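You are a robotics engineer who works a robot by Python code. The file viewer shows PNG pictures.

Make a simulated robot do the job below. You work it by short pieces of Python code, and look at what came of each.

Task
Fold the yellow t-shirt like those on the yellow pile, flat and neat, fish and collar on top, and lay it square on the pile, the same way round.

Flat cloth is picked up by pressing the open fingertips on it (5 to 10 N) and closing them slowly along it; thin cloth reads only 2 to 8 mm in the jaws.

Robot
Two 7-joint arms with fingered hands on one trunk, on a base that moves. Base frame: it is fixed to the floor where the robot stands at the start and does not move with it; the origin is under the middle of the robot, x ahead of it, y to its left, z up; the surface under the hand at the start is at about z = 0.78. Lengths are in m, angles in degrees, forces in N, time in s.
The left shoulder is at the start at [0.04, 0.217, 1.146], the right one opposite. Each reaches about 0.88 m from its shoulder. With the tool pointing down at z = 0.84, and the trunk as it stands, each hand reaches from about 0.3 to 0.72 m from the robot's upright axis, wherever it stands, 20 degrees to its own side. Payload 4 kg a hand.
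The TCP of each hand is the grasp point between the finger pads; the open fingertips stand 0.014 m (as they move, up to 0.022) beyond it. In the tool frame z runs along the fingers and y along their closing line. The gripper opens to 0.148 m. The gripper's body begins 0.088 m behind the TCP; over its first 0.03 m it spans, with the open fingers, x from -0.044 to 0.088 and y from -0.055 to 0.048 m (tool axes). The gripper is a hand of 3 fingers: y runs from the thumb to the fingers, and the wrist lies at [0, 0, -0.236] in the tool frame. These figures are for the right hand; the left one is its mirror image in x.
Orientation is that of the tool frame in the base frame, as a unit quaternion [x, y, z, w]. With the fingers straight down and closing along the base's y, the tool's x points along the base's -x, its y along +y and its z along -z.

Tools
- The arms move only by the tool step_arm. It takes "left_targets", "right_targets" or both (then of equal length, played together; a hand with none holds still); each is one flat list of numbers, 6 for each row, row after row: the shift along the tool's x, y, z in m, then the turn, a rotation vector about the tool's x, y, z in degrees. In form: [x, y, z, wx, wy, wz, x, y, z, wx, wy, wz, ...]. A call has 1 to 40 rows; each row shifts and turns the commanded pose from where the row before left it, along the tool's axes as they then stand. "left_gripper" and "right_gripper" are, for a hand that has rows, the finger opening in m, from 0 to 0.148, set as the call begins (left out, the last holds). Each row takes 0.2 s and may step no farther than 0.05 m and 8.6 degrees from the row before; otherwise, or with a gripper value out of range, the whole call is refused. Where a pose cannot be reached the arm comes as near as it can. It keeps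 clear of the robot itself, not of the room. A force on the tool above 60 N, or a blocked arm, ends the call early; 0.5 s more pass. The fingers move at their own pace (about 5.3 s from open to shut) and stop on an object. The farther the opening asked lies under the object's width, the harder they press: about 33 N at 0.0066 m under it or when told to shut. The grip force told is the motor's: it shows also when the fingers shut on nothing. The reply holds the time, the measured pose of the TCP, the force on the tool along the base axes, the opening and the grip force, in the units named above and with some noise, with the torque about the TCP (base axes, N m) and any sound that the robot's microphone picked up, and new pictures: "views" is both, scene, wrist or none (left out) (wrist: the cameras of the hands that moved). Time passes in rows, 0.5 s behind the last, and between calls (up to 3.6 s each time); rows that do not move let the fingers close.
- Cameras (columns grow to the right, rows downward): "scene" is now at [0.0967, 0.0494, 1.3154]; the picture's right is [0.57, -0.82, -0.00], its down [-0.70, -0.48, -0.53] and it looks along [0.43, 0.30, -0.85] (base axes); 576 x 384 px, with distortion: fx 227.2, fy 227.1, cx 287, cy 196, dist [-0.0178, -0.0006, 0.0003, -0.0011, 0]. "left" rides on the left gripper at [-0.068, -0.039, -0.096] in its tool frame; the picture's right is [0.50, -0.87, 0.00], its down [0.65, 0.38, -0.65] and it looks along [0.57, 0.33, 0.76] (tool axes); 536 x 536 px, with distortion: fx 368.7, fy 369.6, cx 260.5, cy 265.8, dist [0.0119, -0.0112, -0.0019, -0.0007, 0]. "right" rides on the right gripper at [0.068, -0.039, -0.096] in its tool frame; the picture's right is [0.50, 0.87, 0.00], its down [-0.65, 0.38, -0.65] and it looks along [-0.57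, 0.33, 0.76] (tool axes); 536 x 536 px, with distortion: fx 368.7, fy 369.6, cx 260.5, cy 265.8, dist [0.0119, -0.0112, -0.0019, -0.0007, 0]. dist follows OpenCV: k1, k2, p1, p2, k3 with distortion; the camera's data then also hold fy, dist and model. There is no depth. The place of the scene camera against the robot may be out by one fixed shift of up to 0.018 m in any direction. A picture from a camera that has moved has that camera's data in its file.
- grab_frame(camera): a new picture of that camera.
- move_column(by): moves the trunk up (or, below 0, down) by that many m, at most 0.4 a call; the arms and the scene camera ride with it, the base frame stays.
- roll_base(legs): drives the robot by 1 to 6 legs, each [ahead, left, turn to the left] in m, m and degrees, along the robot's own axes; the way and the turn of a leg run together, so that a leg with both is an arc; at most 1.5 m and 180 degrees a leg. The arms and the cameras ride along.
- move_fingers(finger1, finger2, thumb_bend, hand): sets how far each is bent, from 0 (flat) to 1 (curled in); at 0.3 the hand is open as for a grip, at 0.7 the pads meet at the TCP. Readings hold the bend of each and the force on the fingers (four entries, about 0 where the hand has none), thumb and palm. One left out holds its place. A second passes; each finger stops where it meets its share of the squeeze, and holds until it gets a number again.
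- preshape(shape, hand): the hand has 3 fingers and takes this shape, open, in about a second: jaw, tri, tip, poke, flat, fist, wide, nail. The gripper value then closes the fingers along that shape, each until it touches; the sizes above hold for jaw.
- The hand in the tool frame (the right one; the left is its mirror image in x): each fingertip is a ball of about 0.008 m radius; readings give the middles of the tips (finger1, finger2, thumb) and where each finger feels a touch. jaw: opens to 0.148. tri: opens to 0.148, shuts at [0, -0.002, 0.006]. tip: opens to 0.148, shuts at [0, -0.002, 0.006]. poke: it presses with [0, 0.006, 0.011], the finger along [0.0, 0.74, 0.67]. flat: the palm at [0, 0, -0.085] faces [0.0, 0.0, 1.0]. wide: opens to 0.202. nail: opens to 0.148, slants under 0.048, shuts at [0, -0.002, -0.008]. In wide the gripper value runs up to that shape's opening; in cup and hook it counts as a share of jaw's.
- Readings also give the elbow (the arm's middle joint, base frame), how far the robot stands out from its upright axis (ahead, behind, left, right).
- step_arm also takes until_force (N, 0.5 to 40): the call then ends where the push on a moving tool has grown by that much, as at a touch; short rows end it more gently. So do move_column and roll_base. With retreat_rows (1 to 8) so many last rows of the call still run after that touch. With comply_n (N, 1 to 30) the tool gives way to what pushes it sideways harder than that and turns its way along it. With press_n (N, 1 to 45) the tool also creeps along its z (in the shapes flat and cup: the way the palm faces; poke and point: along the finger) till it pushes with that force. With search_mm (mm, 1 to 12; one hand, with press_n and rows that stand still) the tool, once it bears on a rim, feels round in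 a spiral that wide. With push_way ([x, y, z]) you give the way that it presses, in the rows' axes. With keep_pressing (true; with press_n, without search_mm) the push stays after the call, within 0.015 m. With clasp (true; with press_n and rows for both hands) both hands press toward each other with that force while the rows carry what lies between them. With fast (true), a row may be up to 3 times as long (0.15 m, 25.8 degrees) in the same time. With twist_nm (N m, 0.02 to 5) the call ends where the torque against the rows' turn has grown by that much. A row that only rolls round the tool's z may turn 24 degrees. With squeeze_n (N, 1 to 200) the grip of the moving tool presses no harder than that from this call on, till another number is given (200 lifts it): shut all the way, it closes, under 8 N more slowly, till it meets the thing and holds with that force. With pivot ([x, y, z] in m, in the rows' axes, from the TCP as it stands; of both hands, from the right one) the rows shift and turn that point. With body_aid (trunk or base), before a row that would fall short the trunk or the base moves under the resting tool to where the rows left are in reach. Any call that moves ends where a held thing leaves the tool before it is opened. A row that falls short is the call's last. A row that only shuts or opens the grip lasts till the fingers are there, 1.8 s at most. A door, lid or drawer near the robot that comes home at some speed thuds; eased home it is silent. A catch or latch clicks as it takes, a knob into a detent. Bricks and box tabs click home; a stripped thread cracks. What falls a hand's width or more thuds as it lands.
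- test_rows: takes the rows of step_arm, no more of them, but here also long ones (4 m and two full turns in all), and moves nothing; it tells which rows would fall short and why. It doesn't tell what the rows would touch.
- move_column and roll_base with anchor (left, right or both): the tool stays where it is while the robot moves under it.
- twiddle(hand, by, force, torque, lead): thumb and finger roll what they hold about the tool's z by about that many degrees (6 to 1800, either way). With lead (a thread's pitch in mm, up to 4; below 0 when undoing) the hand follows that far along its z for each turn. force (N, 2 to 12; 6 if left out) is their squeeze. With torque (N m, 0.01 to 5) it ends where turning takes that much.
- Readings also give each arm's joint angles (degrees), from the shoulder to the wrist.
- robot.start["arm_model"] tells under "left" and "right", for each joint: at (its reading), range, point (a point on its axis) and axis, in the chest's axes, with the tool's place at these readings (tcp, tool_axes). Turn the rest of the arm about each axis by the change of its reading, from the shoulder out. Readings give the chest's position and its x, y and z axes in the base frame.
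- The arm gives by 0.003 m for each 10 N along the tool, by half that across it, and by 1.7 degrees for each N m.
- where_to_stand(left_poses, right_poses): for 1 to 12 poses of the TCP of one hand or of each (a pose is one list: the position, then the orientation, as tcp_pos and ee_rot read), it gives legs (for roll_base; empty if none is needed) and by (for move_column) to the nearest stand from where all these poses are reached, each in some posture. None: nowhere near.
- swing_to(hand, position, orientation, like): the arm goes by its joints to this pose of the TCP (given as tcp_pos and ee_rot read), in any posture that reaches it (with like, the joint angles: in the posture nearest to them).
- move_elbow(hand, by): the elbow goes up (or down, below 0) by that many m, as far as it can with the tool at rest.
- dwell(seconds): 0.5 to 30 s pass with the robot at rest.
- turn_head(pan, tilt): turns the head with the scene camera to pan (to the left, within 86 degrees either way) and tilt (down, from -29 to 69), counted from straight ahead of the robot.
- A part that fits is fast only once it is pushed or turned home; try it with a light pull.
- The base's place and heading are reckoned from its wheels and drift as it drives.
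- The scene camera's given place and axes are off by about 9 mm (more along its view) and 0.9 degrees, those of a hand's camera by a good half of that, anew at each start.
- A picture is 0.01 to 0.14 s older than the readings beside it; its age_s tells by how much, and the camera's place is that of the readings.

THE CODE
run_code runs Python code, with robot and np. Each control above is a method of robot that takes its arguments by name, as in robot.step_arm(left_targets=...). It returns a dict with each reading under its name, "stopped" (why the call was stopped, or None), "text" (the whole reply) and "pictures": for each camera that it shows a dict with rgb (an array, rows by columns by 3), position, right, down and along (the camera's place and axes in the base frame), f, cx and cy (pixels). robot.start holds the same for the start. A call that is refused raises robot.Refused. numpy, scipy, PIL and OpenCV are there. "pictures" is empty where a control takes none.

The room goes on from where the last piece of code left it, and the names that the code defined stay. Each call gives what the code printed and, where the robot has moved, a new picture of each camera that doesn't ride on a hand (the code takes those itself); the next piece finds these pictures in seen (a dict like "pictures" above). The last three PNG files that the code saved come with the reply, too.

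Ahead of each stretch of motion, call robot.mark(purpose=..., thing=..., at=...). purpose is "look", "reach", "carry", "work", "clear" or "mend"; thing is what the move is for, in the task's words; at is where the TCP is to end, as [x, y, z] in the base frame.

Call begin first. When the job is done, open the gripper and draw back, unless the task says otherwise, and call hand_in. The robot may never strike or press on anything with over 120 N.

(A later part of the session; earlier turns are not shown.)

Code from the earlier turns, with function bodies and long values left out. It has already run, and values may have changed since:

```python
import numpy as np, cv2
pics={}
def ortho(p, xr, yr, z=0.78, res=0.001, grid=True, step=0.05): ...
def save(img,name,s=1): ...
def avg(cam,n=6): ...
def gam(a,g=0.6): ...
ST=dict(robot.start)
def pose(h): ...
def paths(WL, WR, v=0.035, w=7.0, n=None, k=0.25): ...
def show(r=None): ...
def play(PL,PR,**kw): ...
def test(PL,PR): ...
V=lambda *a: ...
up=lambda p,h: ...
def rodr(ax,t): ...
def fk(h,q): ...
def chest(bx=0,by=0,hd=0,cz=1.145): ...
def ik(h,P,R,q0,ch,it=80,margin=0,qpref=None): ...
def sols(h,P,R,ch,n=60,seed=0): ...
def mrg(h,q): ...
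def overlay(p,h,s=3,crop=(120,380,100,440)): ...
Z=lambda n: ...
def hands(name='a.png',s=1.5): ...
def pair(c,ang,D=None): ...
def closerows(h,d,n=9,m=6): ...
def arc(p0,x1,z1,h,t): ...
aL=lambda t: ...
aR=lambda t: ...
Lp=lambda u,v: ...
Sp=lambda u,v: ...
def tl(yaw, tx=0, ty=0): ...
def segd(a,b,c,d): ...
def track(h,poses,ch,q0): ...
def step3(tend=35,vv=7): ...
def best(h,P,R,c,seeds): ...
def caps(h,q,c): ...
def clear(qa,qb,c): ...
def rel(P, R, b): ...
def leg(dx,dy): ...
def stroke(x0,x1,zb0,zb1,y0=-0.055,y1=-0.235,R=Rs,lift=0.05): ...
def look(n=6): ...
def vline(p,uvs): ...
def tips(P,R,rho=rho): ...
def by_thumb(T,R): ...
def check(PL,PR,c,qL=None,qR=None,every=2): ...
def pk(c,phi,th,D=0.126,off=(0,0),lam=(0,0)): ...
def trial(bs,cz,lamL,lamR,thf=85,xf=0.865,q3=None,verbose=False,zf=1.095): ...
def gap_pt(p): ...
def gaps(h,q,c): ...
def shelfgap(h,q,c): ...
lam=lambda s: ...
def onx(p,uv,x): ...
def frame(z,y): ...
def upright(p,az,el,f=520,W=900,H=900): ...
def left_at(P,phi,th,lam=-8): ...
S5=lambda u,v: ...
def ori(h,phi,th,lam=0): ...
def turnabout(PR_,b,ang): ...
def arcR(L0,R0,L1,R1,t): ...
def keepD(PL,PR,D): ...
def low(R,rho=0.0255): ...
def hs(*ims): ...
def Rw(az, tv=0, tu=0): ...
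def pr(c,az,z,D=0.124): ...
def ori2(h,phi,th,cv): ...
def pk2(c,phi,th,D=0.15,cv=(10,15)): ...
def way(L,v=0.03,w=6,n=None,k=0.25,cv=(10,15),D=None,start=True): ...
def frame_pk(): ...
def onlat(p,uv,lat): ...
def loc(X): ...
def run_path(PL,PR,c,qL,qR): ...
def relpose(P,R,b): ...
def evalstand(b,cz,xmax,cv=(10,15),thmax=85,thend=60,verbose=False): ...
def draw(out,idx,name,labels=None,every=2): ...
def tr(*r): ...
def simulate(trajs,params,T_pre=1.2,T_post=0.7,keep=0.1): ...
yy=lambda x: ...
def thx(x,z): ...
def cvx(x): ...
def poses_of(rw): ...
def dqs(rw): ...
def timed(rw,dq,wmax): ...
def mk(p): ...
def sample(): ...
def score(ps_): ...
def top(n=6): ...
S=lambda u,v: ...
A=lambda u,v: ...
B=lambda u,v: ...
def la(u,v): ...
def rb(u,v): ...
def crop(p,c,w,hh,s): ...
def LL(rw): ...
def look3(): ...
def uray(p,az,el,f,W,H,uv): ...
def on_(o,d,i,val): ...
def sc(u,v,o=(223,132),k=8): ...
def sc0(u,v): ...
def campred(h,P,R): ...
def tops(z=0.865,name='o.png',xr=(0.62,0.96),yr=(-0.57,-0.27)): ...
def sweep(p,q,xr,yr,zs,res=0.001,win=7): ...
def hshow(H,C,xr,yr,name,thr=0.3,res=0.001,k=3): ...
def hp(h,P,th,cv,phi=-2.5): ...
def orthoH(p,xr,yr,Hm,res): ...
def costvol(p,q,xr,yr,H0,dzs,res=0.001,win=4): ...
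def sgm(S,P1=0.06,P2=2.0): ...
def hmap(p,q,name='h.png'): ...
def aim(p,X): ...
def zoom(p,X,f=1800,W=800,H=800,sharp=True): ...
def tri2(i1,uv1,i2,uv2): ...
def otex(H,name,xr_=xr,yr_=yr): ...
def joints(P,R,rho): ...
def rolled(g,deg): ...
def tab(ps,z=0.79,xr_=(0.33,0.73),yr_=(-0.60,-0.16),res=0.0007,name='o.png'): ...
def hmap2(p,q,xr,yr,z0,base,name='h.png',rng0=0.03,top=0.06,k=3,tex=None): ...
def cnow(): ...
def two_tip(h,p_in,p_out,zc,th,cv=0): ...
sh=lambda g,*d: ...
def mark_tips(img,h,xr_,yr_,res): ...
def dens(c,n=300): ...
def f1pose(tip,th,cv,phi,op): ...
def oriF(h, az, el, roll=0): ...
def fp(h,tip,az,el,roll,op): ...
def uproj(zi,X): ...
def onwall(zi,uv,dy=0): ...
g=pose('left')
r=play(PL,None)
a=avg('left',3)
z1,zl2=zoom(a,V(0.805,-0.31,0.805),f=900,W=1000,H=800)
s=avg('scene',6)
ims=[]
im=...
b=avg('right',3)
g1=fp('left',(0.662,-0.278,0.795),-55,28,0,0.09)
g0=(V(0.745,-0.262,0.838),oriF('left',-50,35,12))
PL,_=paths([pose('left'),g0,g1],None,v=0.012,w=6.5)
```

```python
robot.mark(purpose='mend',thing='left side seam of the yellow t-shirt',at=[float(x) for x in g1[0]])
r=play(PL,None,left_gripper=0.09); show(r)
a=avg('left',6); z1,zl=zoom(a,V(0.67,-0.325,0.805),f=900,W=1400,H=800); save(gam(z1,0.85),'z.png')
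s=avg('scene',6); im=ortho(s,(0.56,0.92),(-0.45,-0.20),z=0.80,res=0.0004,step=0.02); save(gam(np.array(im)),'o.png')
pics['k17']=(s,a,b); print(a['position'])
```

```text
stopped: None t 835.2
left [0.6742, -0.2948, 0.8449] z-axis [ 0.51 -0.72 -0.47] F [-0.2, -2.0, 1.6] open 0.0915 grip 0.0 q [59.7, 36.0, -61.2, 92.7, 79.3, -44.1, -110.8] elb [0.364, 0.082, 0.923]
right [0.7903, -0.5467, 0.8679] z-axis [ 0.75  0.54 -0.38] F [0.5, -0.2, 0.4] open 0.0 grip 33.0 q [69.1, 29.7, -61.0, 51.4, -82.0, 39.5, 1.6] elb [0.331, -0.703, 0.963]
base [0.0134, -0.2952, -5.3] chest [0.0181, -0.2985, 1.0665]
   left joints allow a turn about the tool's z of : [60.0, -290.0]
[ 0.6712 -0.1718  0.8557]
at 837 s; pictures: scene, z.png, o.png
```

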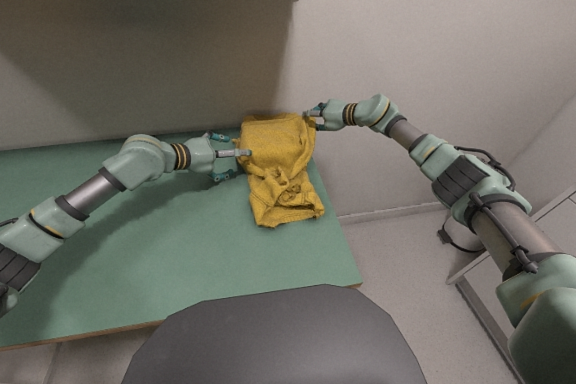

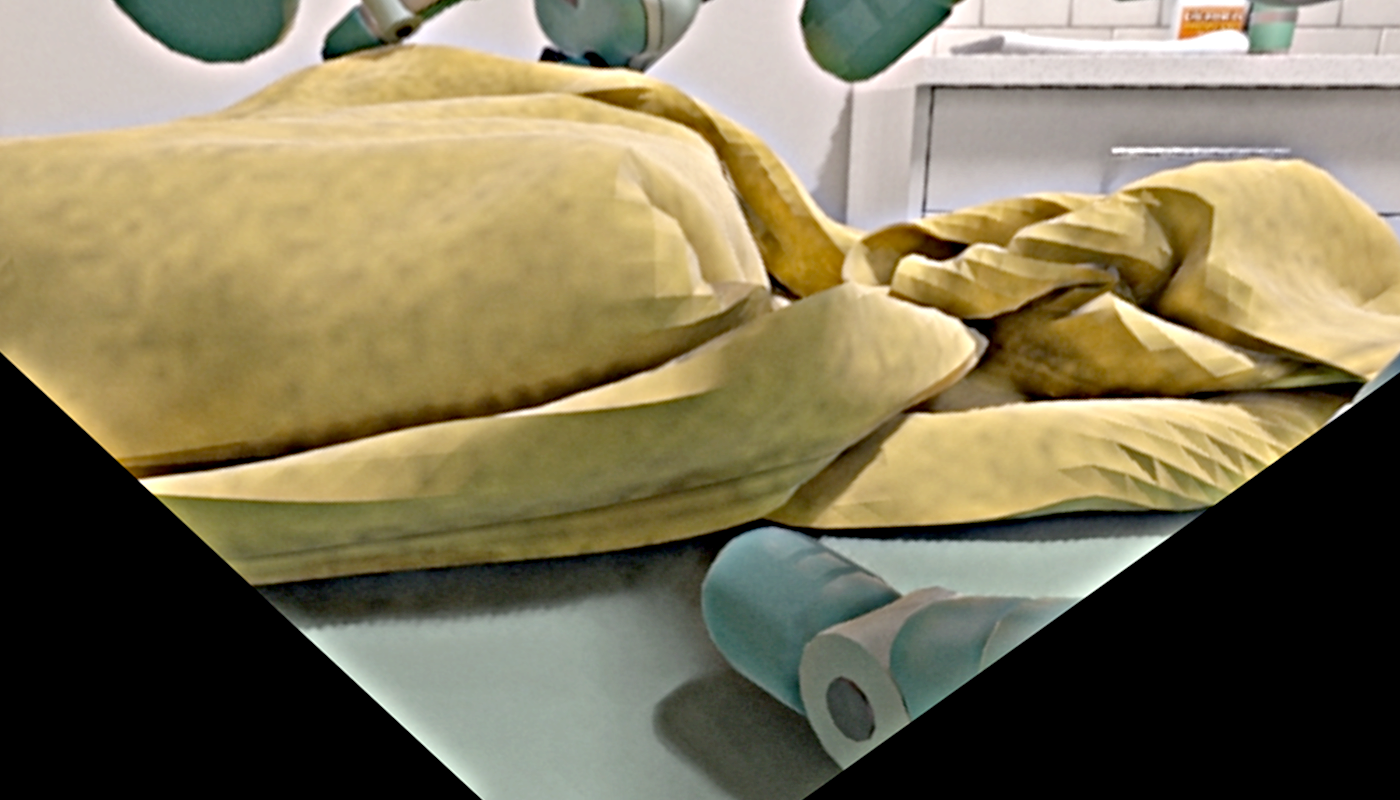

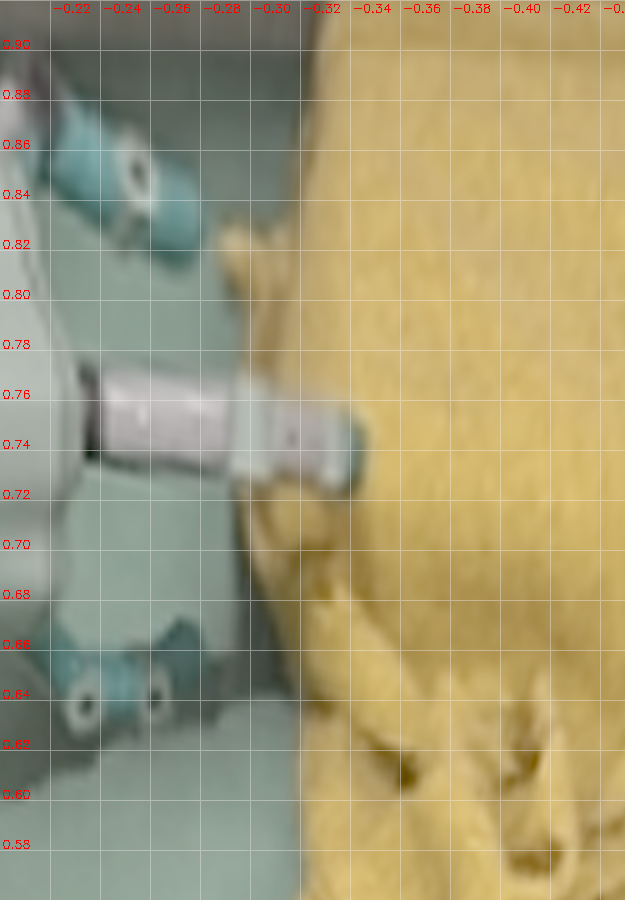

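```python
op=0.10
W=[pose('left')]+[fp('left',t,-52,29,0,op) for t in [(0.636,-0.300,0.7905),(0.634,-0.318,0.7897),(0.640,-0.340,0.7897),(0.653,-0.338,0.7915)]]
PL,_=paths(W,None,v=0.008,w=6.5,k=0.15)
print(len(PL),[tips(*g,0.058).round(3).tolist() for g in W[-2:]]); test(PL,None)
robot.mark(purpose='mend',thing='left side seam of the yellow t-shirt',at=[float(x) for x in W[-1][0]])
r=play(PL,None,left_gripper=op); show(r)
a=avg('left',4); z1,zl=zoom(a,V(0.665,-0.335,0.805),f=750,W=1300,H=800); save(gam(z1,0.85),'z.png')
s=avg('scene',6); im,o=crop(s,(0.68,-0.37,0.82),110,100,8); save(im,'s.png')
P,R=pose('left'); print((R.apply(np.array(ST['left_fingertips']))+P).round(4))
```

```text
13 [[[0.626, -0.404, 0.866], [0.64, -0.34, 0.79], [0.706, -0.342, 0.866]], [[0.639, -0.402, 0.868], [0.653, -0.338, 0.792], [0.719, -0.34, 0.868]]]
every row is in reach
stopped: None t 843.9
left [0.6664, -0.3564, 0.8458] z-axis [ 0.54 -0.69 -0.48] F [-1.6, -2.9, 2.3] open 0.1 grip 0.1 q [59.7, 28.0, -61.6, 94.2, 64.8, -50.4, -93.2] elb [0.381, 0.035, 0.911]
right [0.7903, -0.547, 0.8679] z-axis [ 0.75  0.54 -0.38] F [0.3, -0.3, 0.5] open 0.0 grip 33.6 q [69.1, 29.7, -61.0, 51.4, -82.0, 39.5, 1.6] elb [0.331, -0.703, 0.963]
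base [0.0134, -0.2952, -5.3] chest [0.0182, -0.2987, 1.0665]
   left joints allow a turn about the tool's z of : [220.0, -300.0]
[[ 0.6521 -0.3385  0.7919]
 [ 0.6386 -0.4023  0.8678]
 [ 0.718  -0.3399  0.8682]]
at 844 s; pictures: scene, z.png, s.png
```

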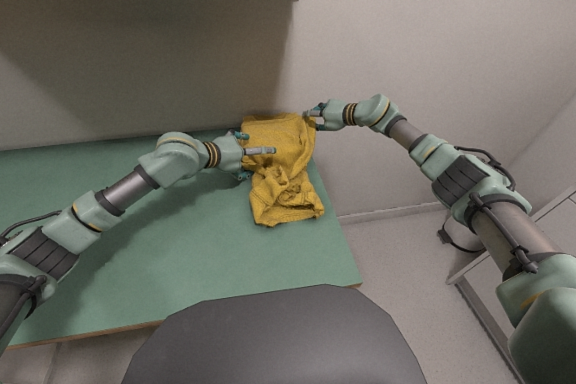

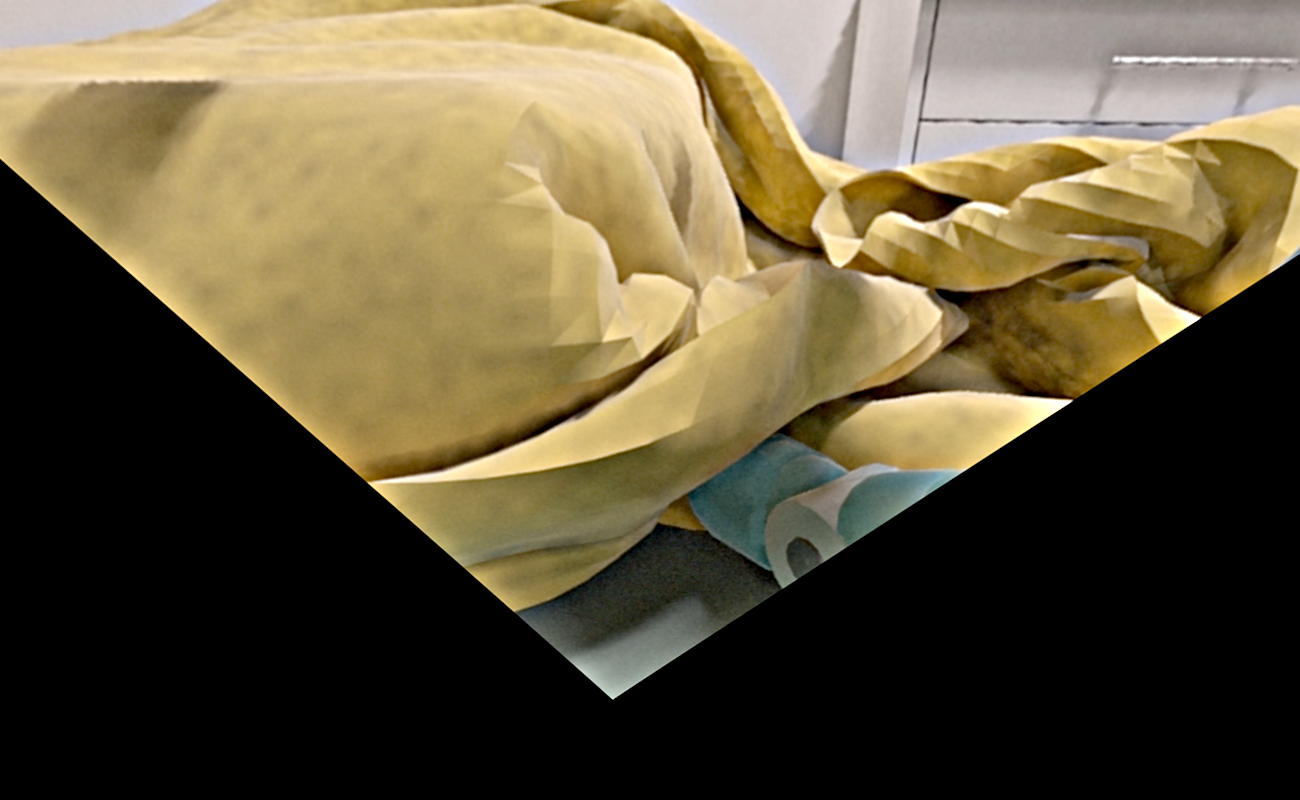

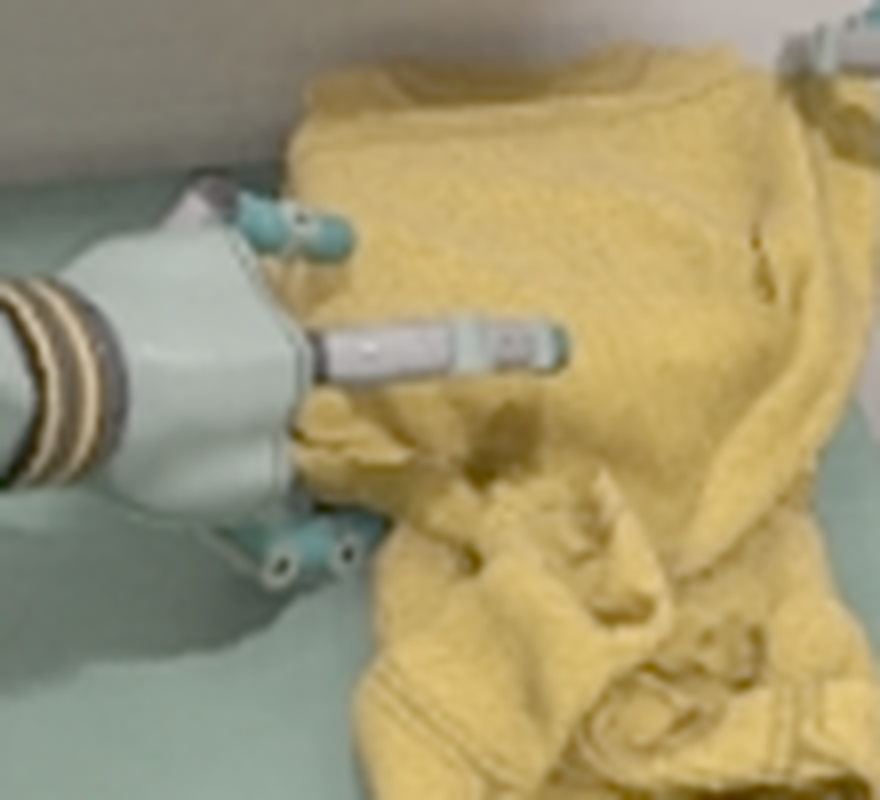

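```python
W=[pose('left'),fp('left',(0.655,-0.341,0.806),-52,22,0,op),fp('left',(0.657,-0.335,0.826),-50,15,0,op)]
PL,_=paths(W,None,v=0.008,w=3)
print(len(PL)); test(PL,None)
robot.mark(purpose='work',thing='left side of the yellow t-shirt',at=[float(x) for x in W[-1][0]])
r=play(PL,None); show(r)
a=avg('left',4); z1,zl=zoom(a,V(0.675,-0.335,0.83),f=750,W=1300,H=800); save(gam(z1,0.85),'z.png')
s=avg('scene',6); im,o=crop(s,(0.68,-0.37,0.82),110,100,8); save(im,'s.png')
P,R=pose('left'); print((R.apply(np.array(ST['left_fingertips']))+P).round(4))
```

```text
7
every row is in reach
stopped: None t 846.3
left [0.6636, -0.342, 0.8834] z-axis [ 0.62 -0.74 -0.27] F [-1.4, -3.0, 1.3] open 0.1001 grip 0.0 q [51.9, 30.3, -53.9, 100.3, 52.3, -40.0, -92.8] elb [0.355, 0.052, 0.879]
right [0.7903, -0.5469, 0.8678] z-axis [ 0.75  0.55 -0.38] F [0.1, 0.0, 0.4] open 0.0 grip 32.5 q [69.1, 29.6, -61.0, 51.4, -82.0, 39.6, 1.5] elb [0.331, -0.703, 0.963]
base [0.0134, -0.2952, -5.3] chest [0.018, -0.2987, 1.0665]
   left joints allow a turn about the tool's z of : [220.0, -280.0]
[[ 0.6578 -0.335   0.8253]
 [ 0.6339 -0.3846  0.9091]
 [ 0.7108 -0.3192  0.9097]]
at 847 s; pictures: scene, z.png, s.png
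```

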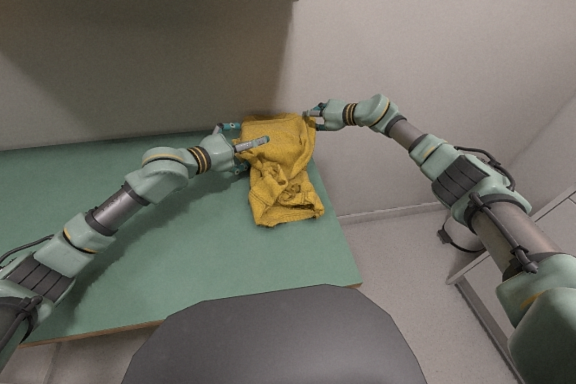

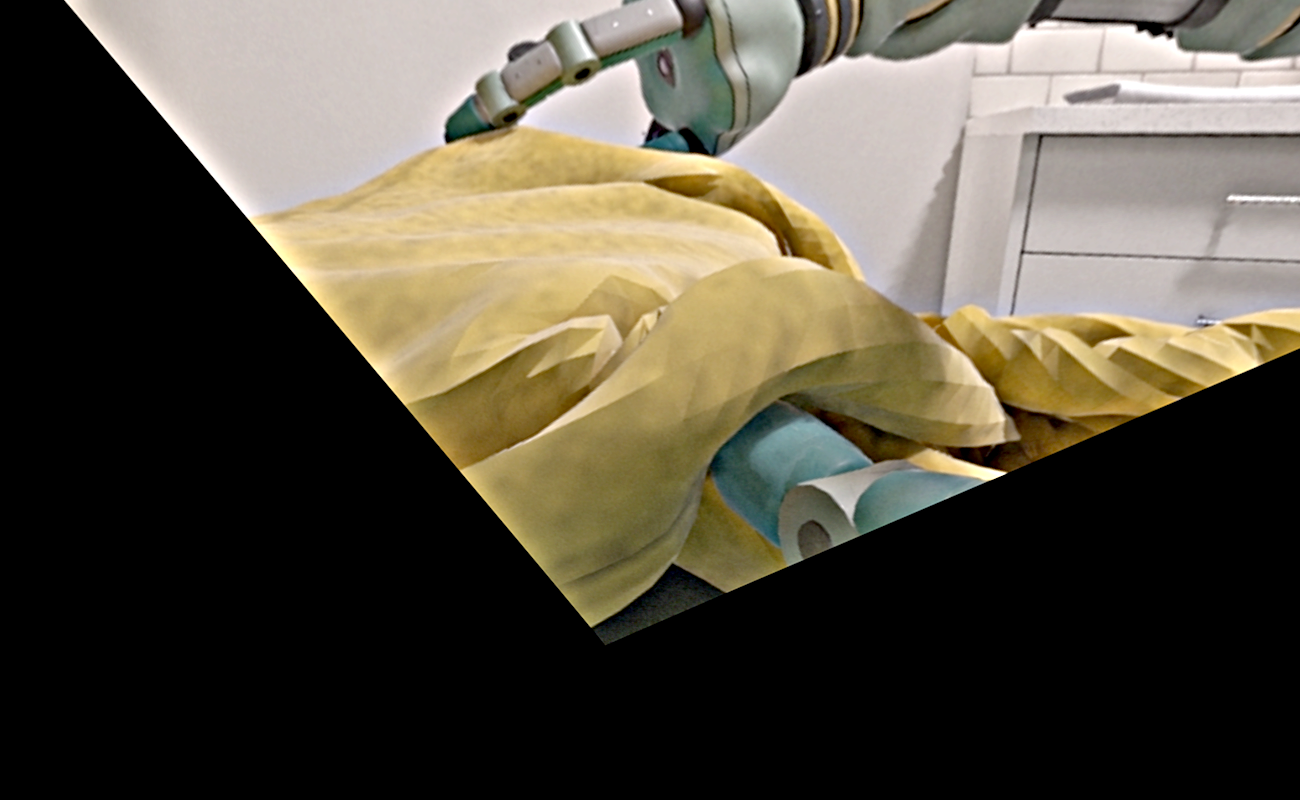

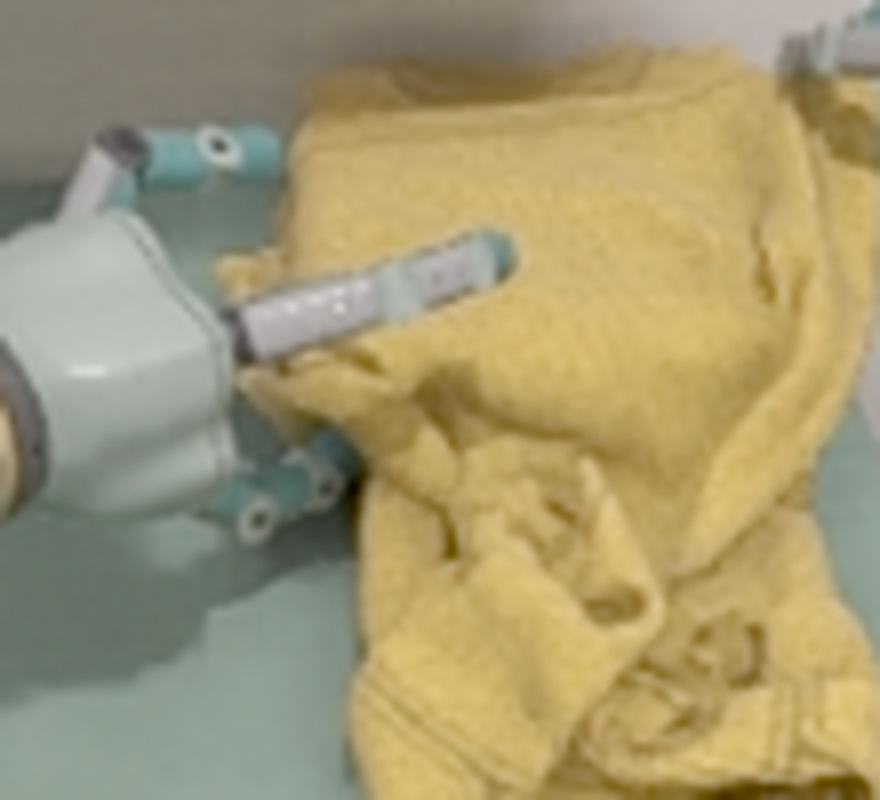

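```python
W=[pose('left'),fp('left',(0.659,-0.330,0.848),-48,12,0,op),fp('left',(0.672,-0.325,0.866),-45,11,0,op),fp('left',(0.705,-0.325,0.872),-42,11,0,op)]
PL,_=paths(W,None,v=0.009,w=3,k=0.2)
print(len(PL)); test(PL,None)
robot.mark(purpose='work',thing='left side of the yellow t-shirt',at=[float(x) for x in W[-1][0]])
r=play(PL,None); show(r)
a=avg('left',4); z1,zl=zoom(a,V(0.72,-0.325,0.865),f=650,W=1300,H=900); save(gam(z1,0.85),'z.png')
s=avg('scene',6); im,o=crop(s,(0.70,-0.37,0.82),110,100,8); save(im,'s.png')
P,R=pose('left'); print((R.apply(np.array(ST['left_fingertips']))+P).round(4))
```

```text
11
every row is in reach
stopped: None t 849.3
left [0.7084, -0.3286, 0.9303] z-axis [ 0.73 -0.66 -0.19] F [-1.8, -3.1, 1.8] open 0.1001 grip 0.0 q [53.4, 26.7, -48.4, 96.8, 44.9, -42.5, -86.8] elb [0.366, 0.032, 0.883]
right [0.7903, -0.5469, 0.8678] z-axis [ 0.75  0.54 -0.38] F [0.6, -0.2, 0.5] open 0.0 grip 32.8 q [69.1, 29.7, -61.0, 51.4, -82.0, 39.5, 1.6] elb [0.331, -0.703, 0.963]
base [0.0134, -0.2952, -5.3] chest [0.0181, -0.2988, 1.0665]
   left joints allow a turn about the tool's z of : [220.0, -200.0]
[[ 0.7051 -0.3257  0.8717]
 [ 0.6831 -0.3733  0.9571]
 [ 0.7505 -0.2982  0.9575]]
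at 850 s; pictures: scene, z.png, s.png
```

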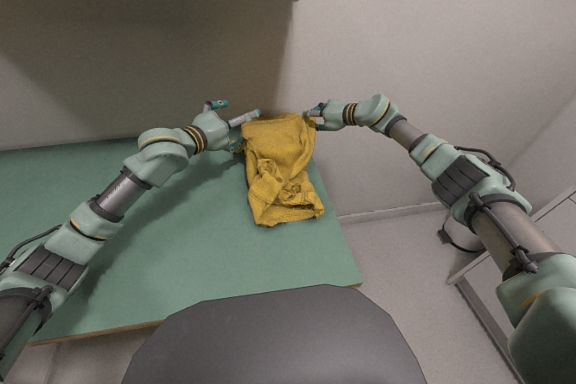

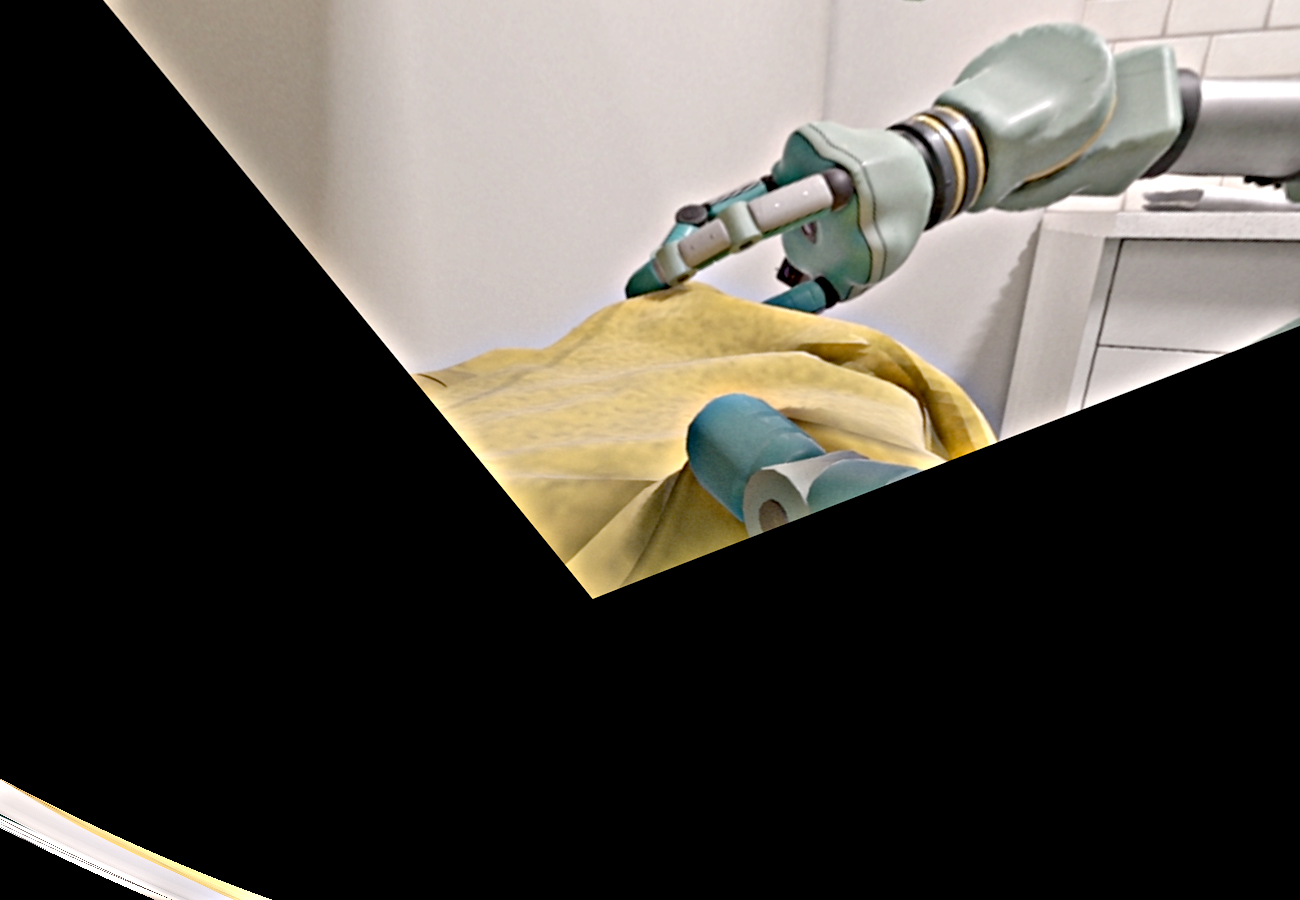

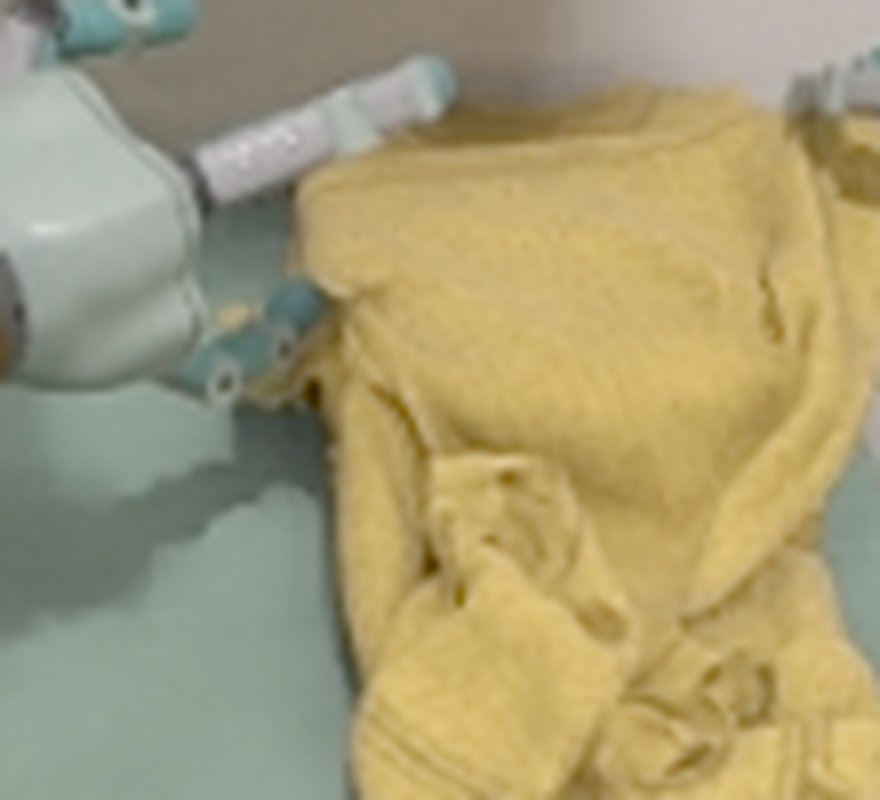

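```python
W=[pose('left'),fp('left',(0.700,-0.295,0.862),-44,16,0,op),fp('left',(0.705,-0.268,0.815),-46,26,0,op)]
PL,_=paths(W,None,v=0.014,w=4,k=0.2)
print(len(PL)); test(PL,None)
robot.mark(purpose='reach',thing='left side seam of the yellow t-shirt',at=[float(x) for x in W[-1][0]])
r=play(PL,None); show(r)
a=avg('left',6); z1,zl=zoom(a,V(0.75,-0.315,0.82),f=750,W=1300,H=900); save(gam(z1,0.85),'z.png')
s=avg('scene',6); im,o=crop(s,(0.70,-0.37,0.82),110,100,8); save(im,'s.png')
pics['k18']=(s,a,b); print(a['position'])
```

```text
7
every row is in reach
stopped: None t 851.8
left [0.7188, -0.2817, 0.8696] z-axis [ 0.63 -0.64 -0.44] F [-1.3, -2.5, 2.3] open 0.1001 grip 0.2 q [61.1, 33.6, -58.7, 89.2, 68.7, -45.0, -99.4] elb [0.374, 0.068, 0.927]
right [0.7903, -0.5466, 0.8679] z-axis [ 0.75  0.54 -0.38] F [0.3, -0.5, 0.4] open 0.0 grip 32.7 q [69.1, 29.7, -61.0, 51.5, -82.0, 39.5, 1.6] elb [0.331, -0.703, 0.963]
base [0.0134, -0.2952, -5.3] chest [0.0182, -0.2985, 1.0665]
   left joints allow a turn about the tool's z of : [230.0, -300.0]
[ 0.6957 -0.1607  0.8766]
at 852 s; pictures: scene, z.png, s.png
```

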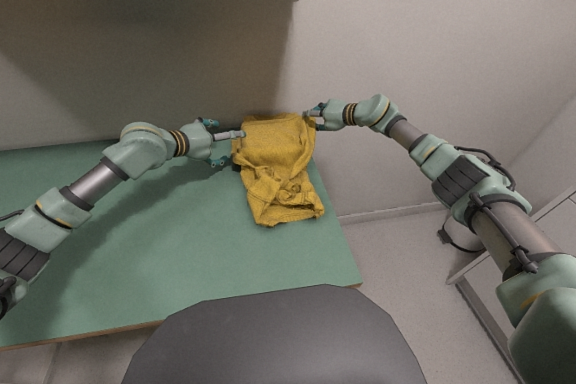

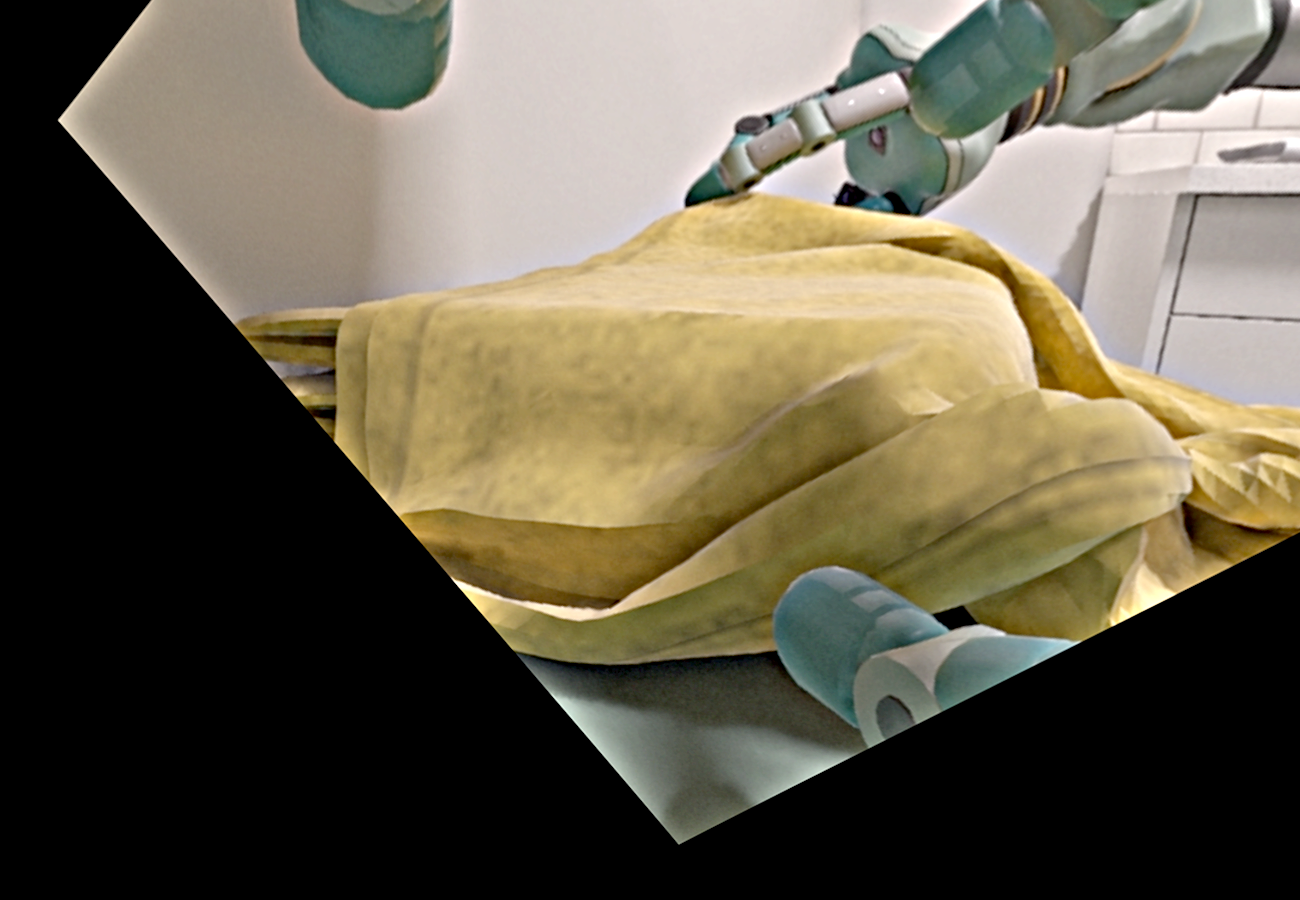

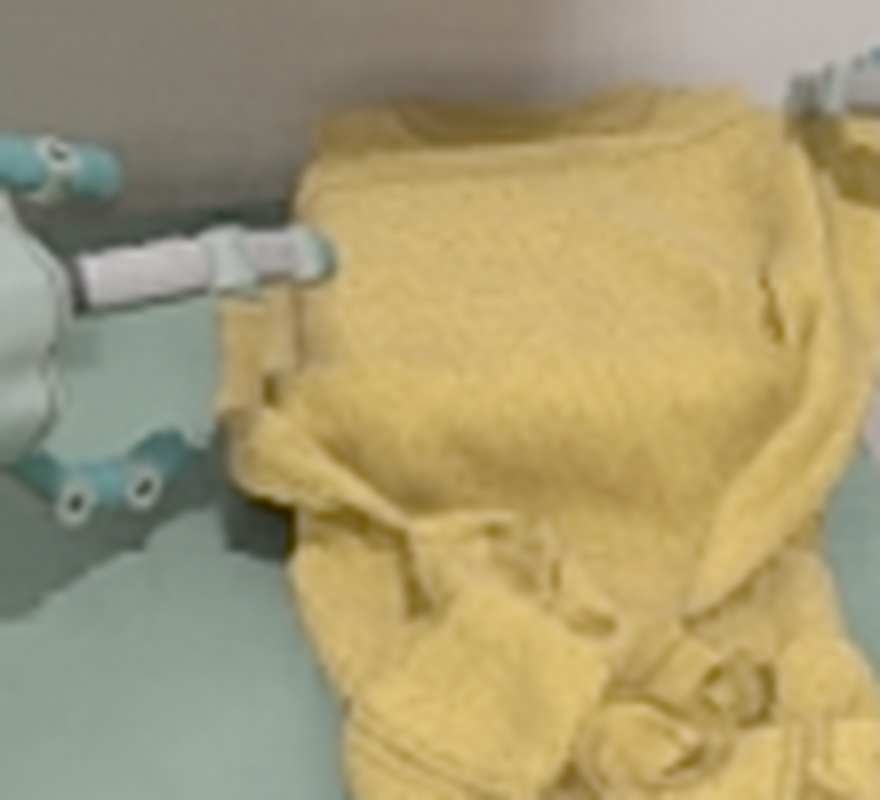

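```python
im=ortho(s,(0.56,0.92),(-0.45,-0.20),z=0.805,res=0.0004,step=0.02); save(gam(np.array(im)),'o.png')
for uv in [(520,652),(600,664),(700,658),(775,650),(945,610),(1020,585),(1100,545),(1170,510)]:
    o_,d=uray(*zl,uv); print('bottom',uv,[(o_+d*(y-o_[1])/d[1]).round(3).tolist() for y in (-0.285,-0.30,-0.315)])
for uv in [(680,645),(890,568),(1000,505),(1100,465)]:
    o_,d=uray(*zl,uv); print('seam',uv,[(o_+d*(y-o_[1])/d[1]).round(3).tolist() for y in (-0.285,-0.30,-0.315)])
for uv in [(570,700),(680,735),(800,745),(970,607),(1000,628),(1070,642)]:
    o_,d=uray(*zl,uv); print('table',uv,(o_+d*(0.7805-o_[2])/d[2]).round(3))
```

```text
bottom (520, 652) [[0.77, -0.285, 0.78], [0.779, -0.3, 0.769], [0.788, -0.315, 0.757]]
bottom (600, 664) [[0.751, -0.285, 0.782], [0.757, -0.3, 0.77], [0.764, -0.315, 0.759]]
bottom (700, 658) [[0.729, -0.285, 0.788], [0.733, -0.3, 0.777], [0.737, -0.315, 0.767]]
bottom (775, 650) [[0.714, -0.285, 0.793], [0.716, -0.3, 0.783], [0.718, -0.315, 0.773]]
bottom (945, 610) [[0.685, -0.285, 0.808], [0.684, -0.3, 0.8], [0.683, -0.315, 0.791]]
bottom (1020, 585) [[0.674, -0.285, 0.815], [0.672, -0.3, 0.807], [0.669, -0.315, 0.8]]
bottom (1100, 545) [[0.664, -0.285, 0.824], [0.66, -0.3, 0.817], [0.657, -0.315, 0.811]]
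bottom (1170, 510) [[0.656, -0.285, 0.831], [0.651, -0.3, 0.825], [0.647, -0.315, 0.82]]
seam (680, 645) [[0.733, -0.285, 0.79], [0.738, -0.3, 0.78], [0.742, -0.315, 0.769]]
seam (890, 568) [[0.695, -0.285, 0.814], [0.695, -0.3, 0.807], [0.695, -0.315, 0.799]]
seam (1000, 505) [[0.679, -0.285, 0.828], [0.677, -0.3, 0.823], [0.675, -0.315, 0.817]]
seam (1100, 465) [[0.667, -0.285, 0.837], [0.663, -0.3, 0.832], [0.659, -0.315, 0.827]]
table (570, 700) [ 0.752 -0.273  0.78 ]
table (680, 735) [ 0.729 -0.271  0.78 ]
table (800, 745) [ 0.707 -0.276  0.78 ]
table (970, 607) [ 0.675 -0.338  0.78 ]
table (1000, 628) [ 0.669 -0.33   0.78 ]
table (1070, 642) [ 0.655 -0.329  0.78 ]
at 852 s; pictures: o.png
```

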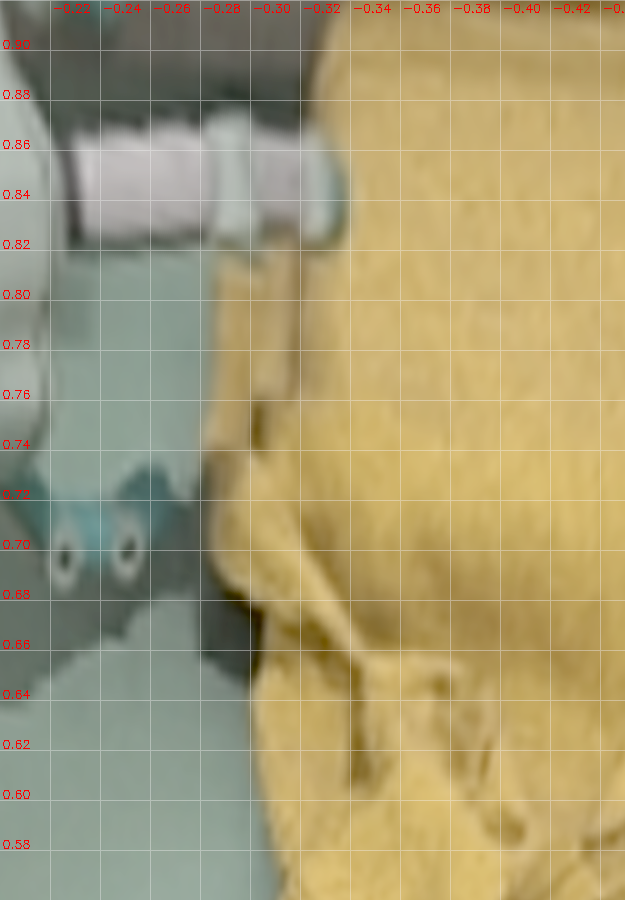

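```python
W=[pose('left'),fp('left',(0.672,-0.274,0.796),-42,28,0,op),fp('left',(0.676,-0.297,0.7902),-38,28,0,op),fp('left',(0.700,-0.303,0.7902),-36,28,0,op),fp('left',(0.738,-0.305,0.793),-36,26,0,op)]
PL,_=paths(W,None,v=0.008,w=4,k=0.15)
print(len(PL)); test(PL,None)
robot.mark(purpose='reach',thing='left hem corner of the yellow t-shirt',at=[float(x) for x in W[-1][0]])
r=play(PL,None); show(r)
a=avg('left',4); z1,zl=zoom(a,V(0.76,-0.31,0.81),f=750,W=1300,H=900); save(gam(z1,0.85),'z.png')
s=avg('scene',6); im,o=crop(s,(0.70,-0.37,0.82),110,100,8); save(im,'s.png')
```

```text
18
every row is in reach
stopped: None t 855.8
left [0.7546, -0.3178, 0.847] z-axis [ 0.73 -0.53 -0.44] F [-1.4, -2.3, 1.8] open 0.1001 grip 0.1 q [59.8, 23.3, -57.4, 81.5, 50.3, -48.8, -83.9] elb [0.389, 0.007, 0.907]
right [0.7903, -0.547, 0.8678] z-axis [ 0.75  0.54 -0.38] F [0.6, -0.5, 0.4] open 0.0 grip 33.4 q [69.1, 29.7, -61.0, 51.5, -82.0, 39.5, 1.6] elb [0.331, -0.703, 0.963]
base [0.0134, -0.2952, -5.3] chest [0.0183, -0.2988, 1.0665]
   left joints allow a turn about the tool's z of : [210.0, -220.0]
at 858 s; pictures: scene, z.png, s.png
```

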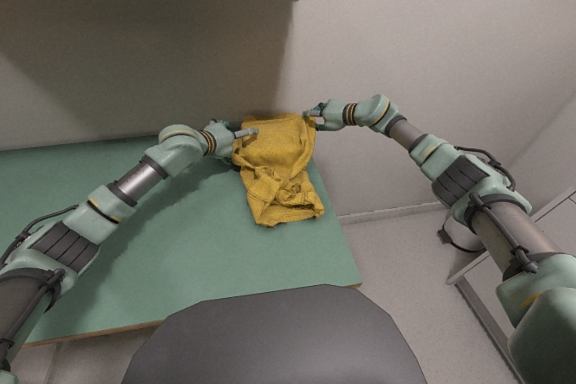

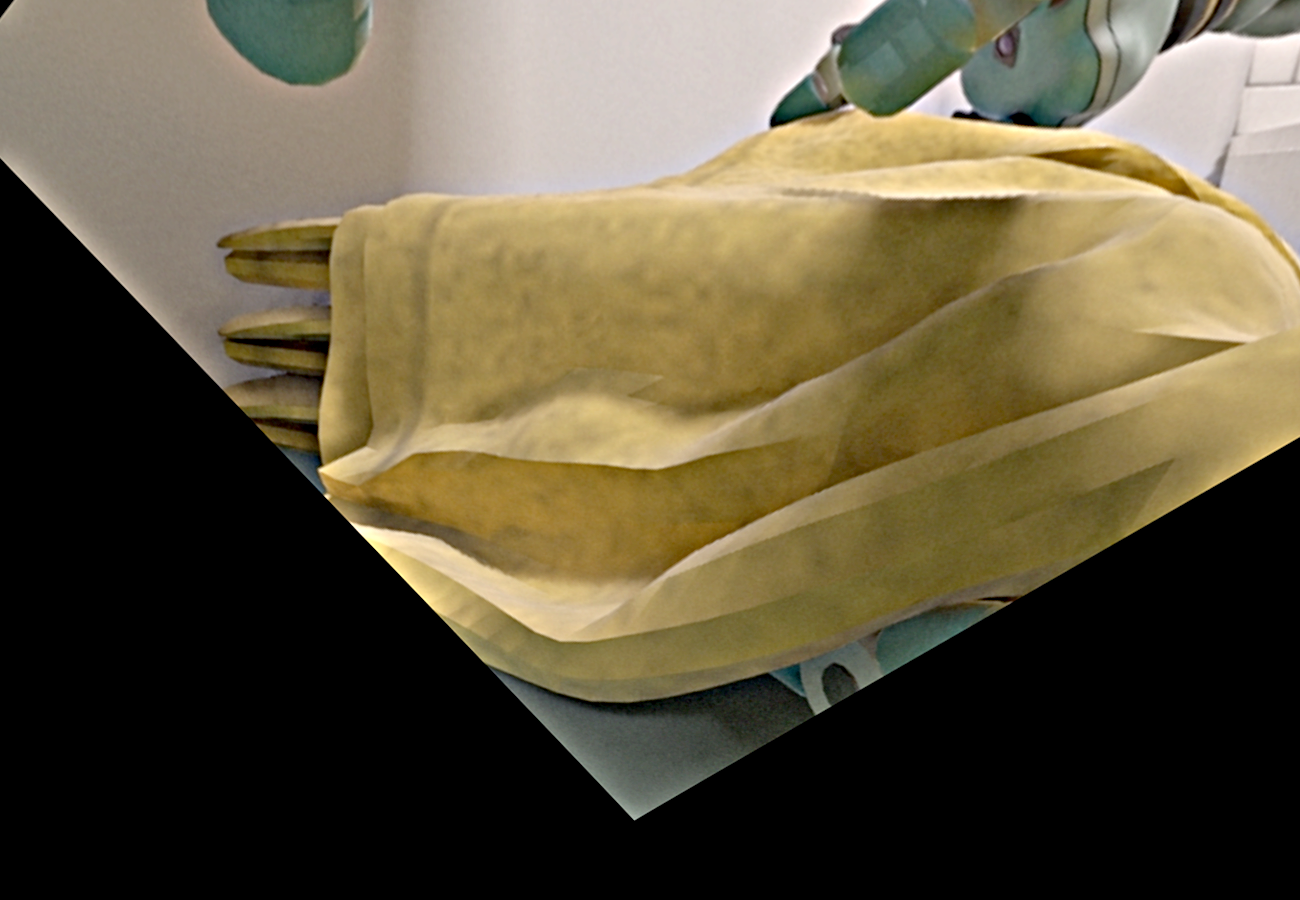

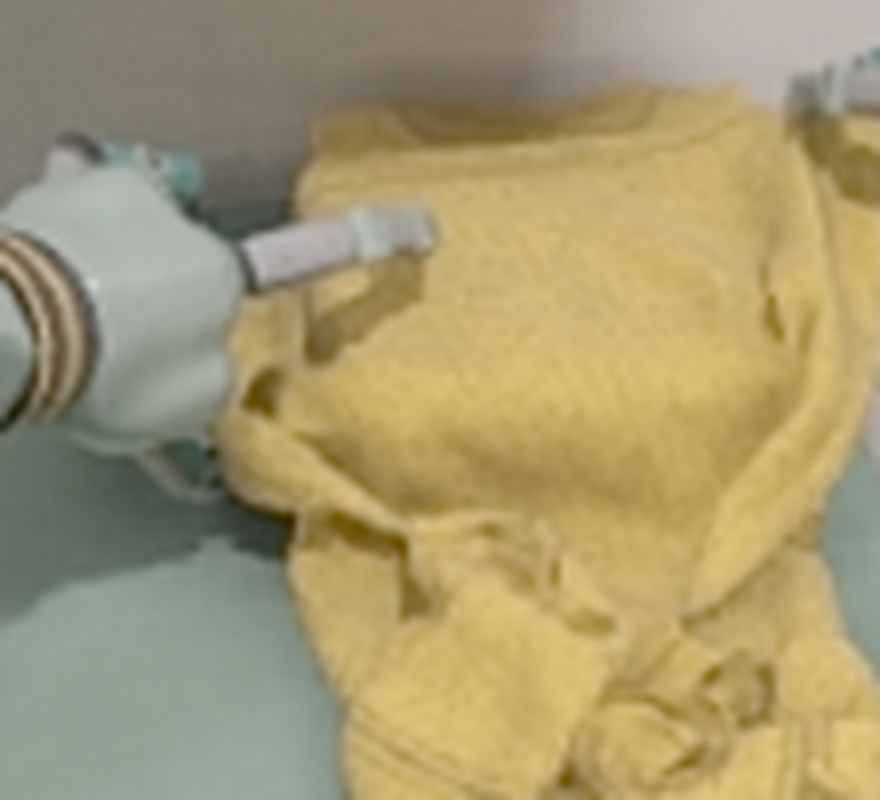

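```python
W=[pose('left'),fp('left',(0.765,-0.306,0.803),-36,22,0,op),fp('left',(0.790,-0.300,0.830),-36,18,0,op)]
PL,_=paths(W,None,v=0.008,w=4,k=0.15)
print(len(PL)); test(PL,None)
robot.mark(purpose='reach',thing='left hem corner of the yellow t-shirt',at=[float(x) for x in W[-1][0]])
r=play(PL,None); show(r)
a=avg('left',4); z1,zl=zoom(a,V(0.80,-0.31,0.835),f=700,W=1200,H=900)
u=uproj(zl,tips(*pose('left'),0.058)[1])[0]; cv2.circle(z1,(int(u[0]),int(u[1])),8,(255,0,0),2)
save(gam(z1,0.85),'z.png')
s=avg('scene',6); im,o=crop(s,(0.74,-0.37,0.82),110,100,8); save(im,'s.png')
```

```text
9
every row is in reach
stopped: None t 862.2
left [0.8001, -0.307, 0.8879] z-axis [ 0.77 -0.56 -0.31] F [-1.9, -2.7, 2.0] open 0.1001 grip 0.1 q [62.9, 22.1, -56.3, 72.0, 52.2, -35.4, -95.4] elb [0.398, -0.001, 0.923]
right [0.7903, -0.5471, 0.8678] z-axis [ 0.75  0.54 -0.38] F [0.8, -0.6, 0.3] open 0.0 grip 32.6 q [69.1, 29.7, -61.1, 51.6, -82.1, 39.5, 1.7] elb [0.331, -0.703, 0.963]
base [0.0134, -0.2952, -5.3] chest [0.0184, -0.2988, 1.0661]
   left joints allow a turn about the tool's z of : [230.0, -250.0]
at 864 s; pictures: scene, z.png, s.png
```

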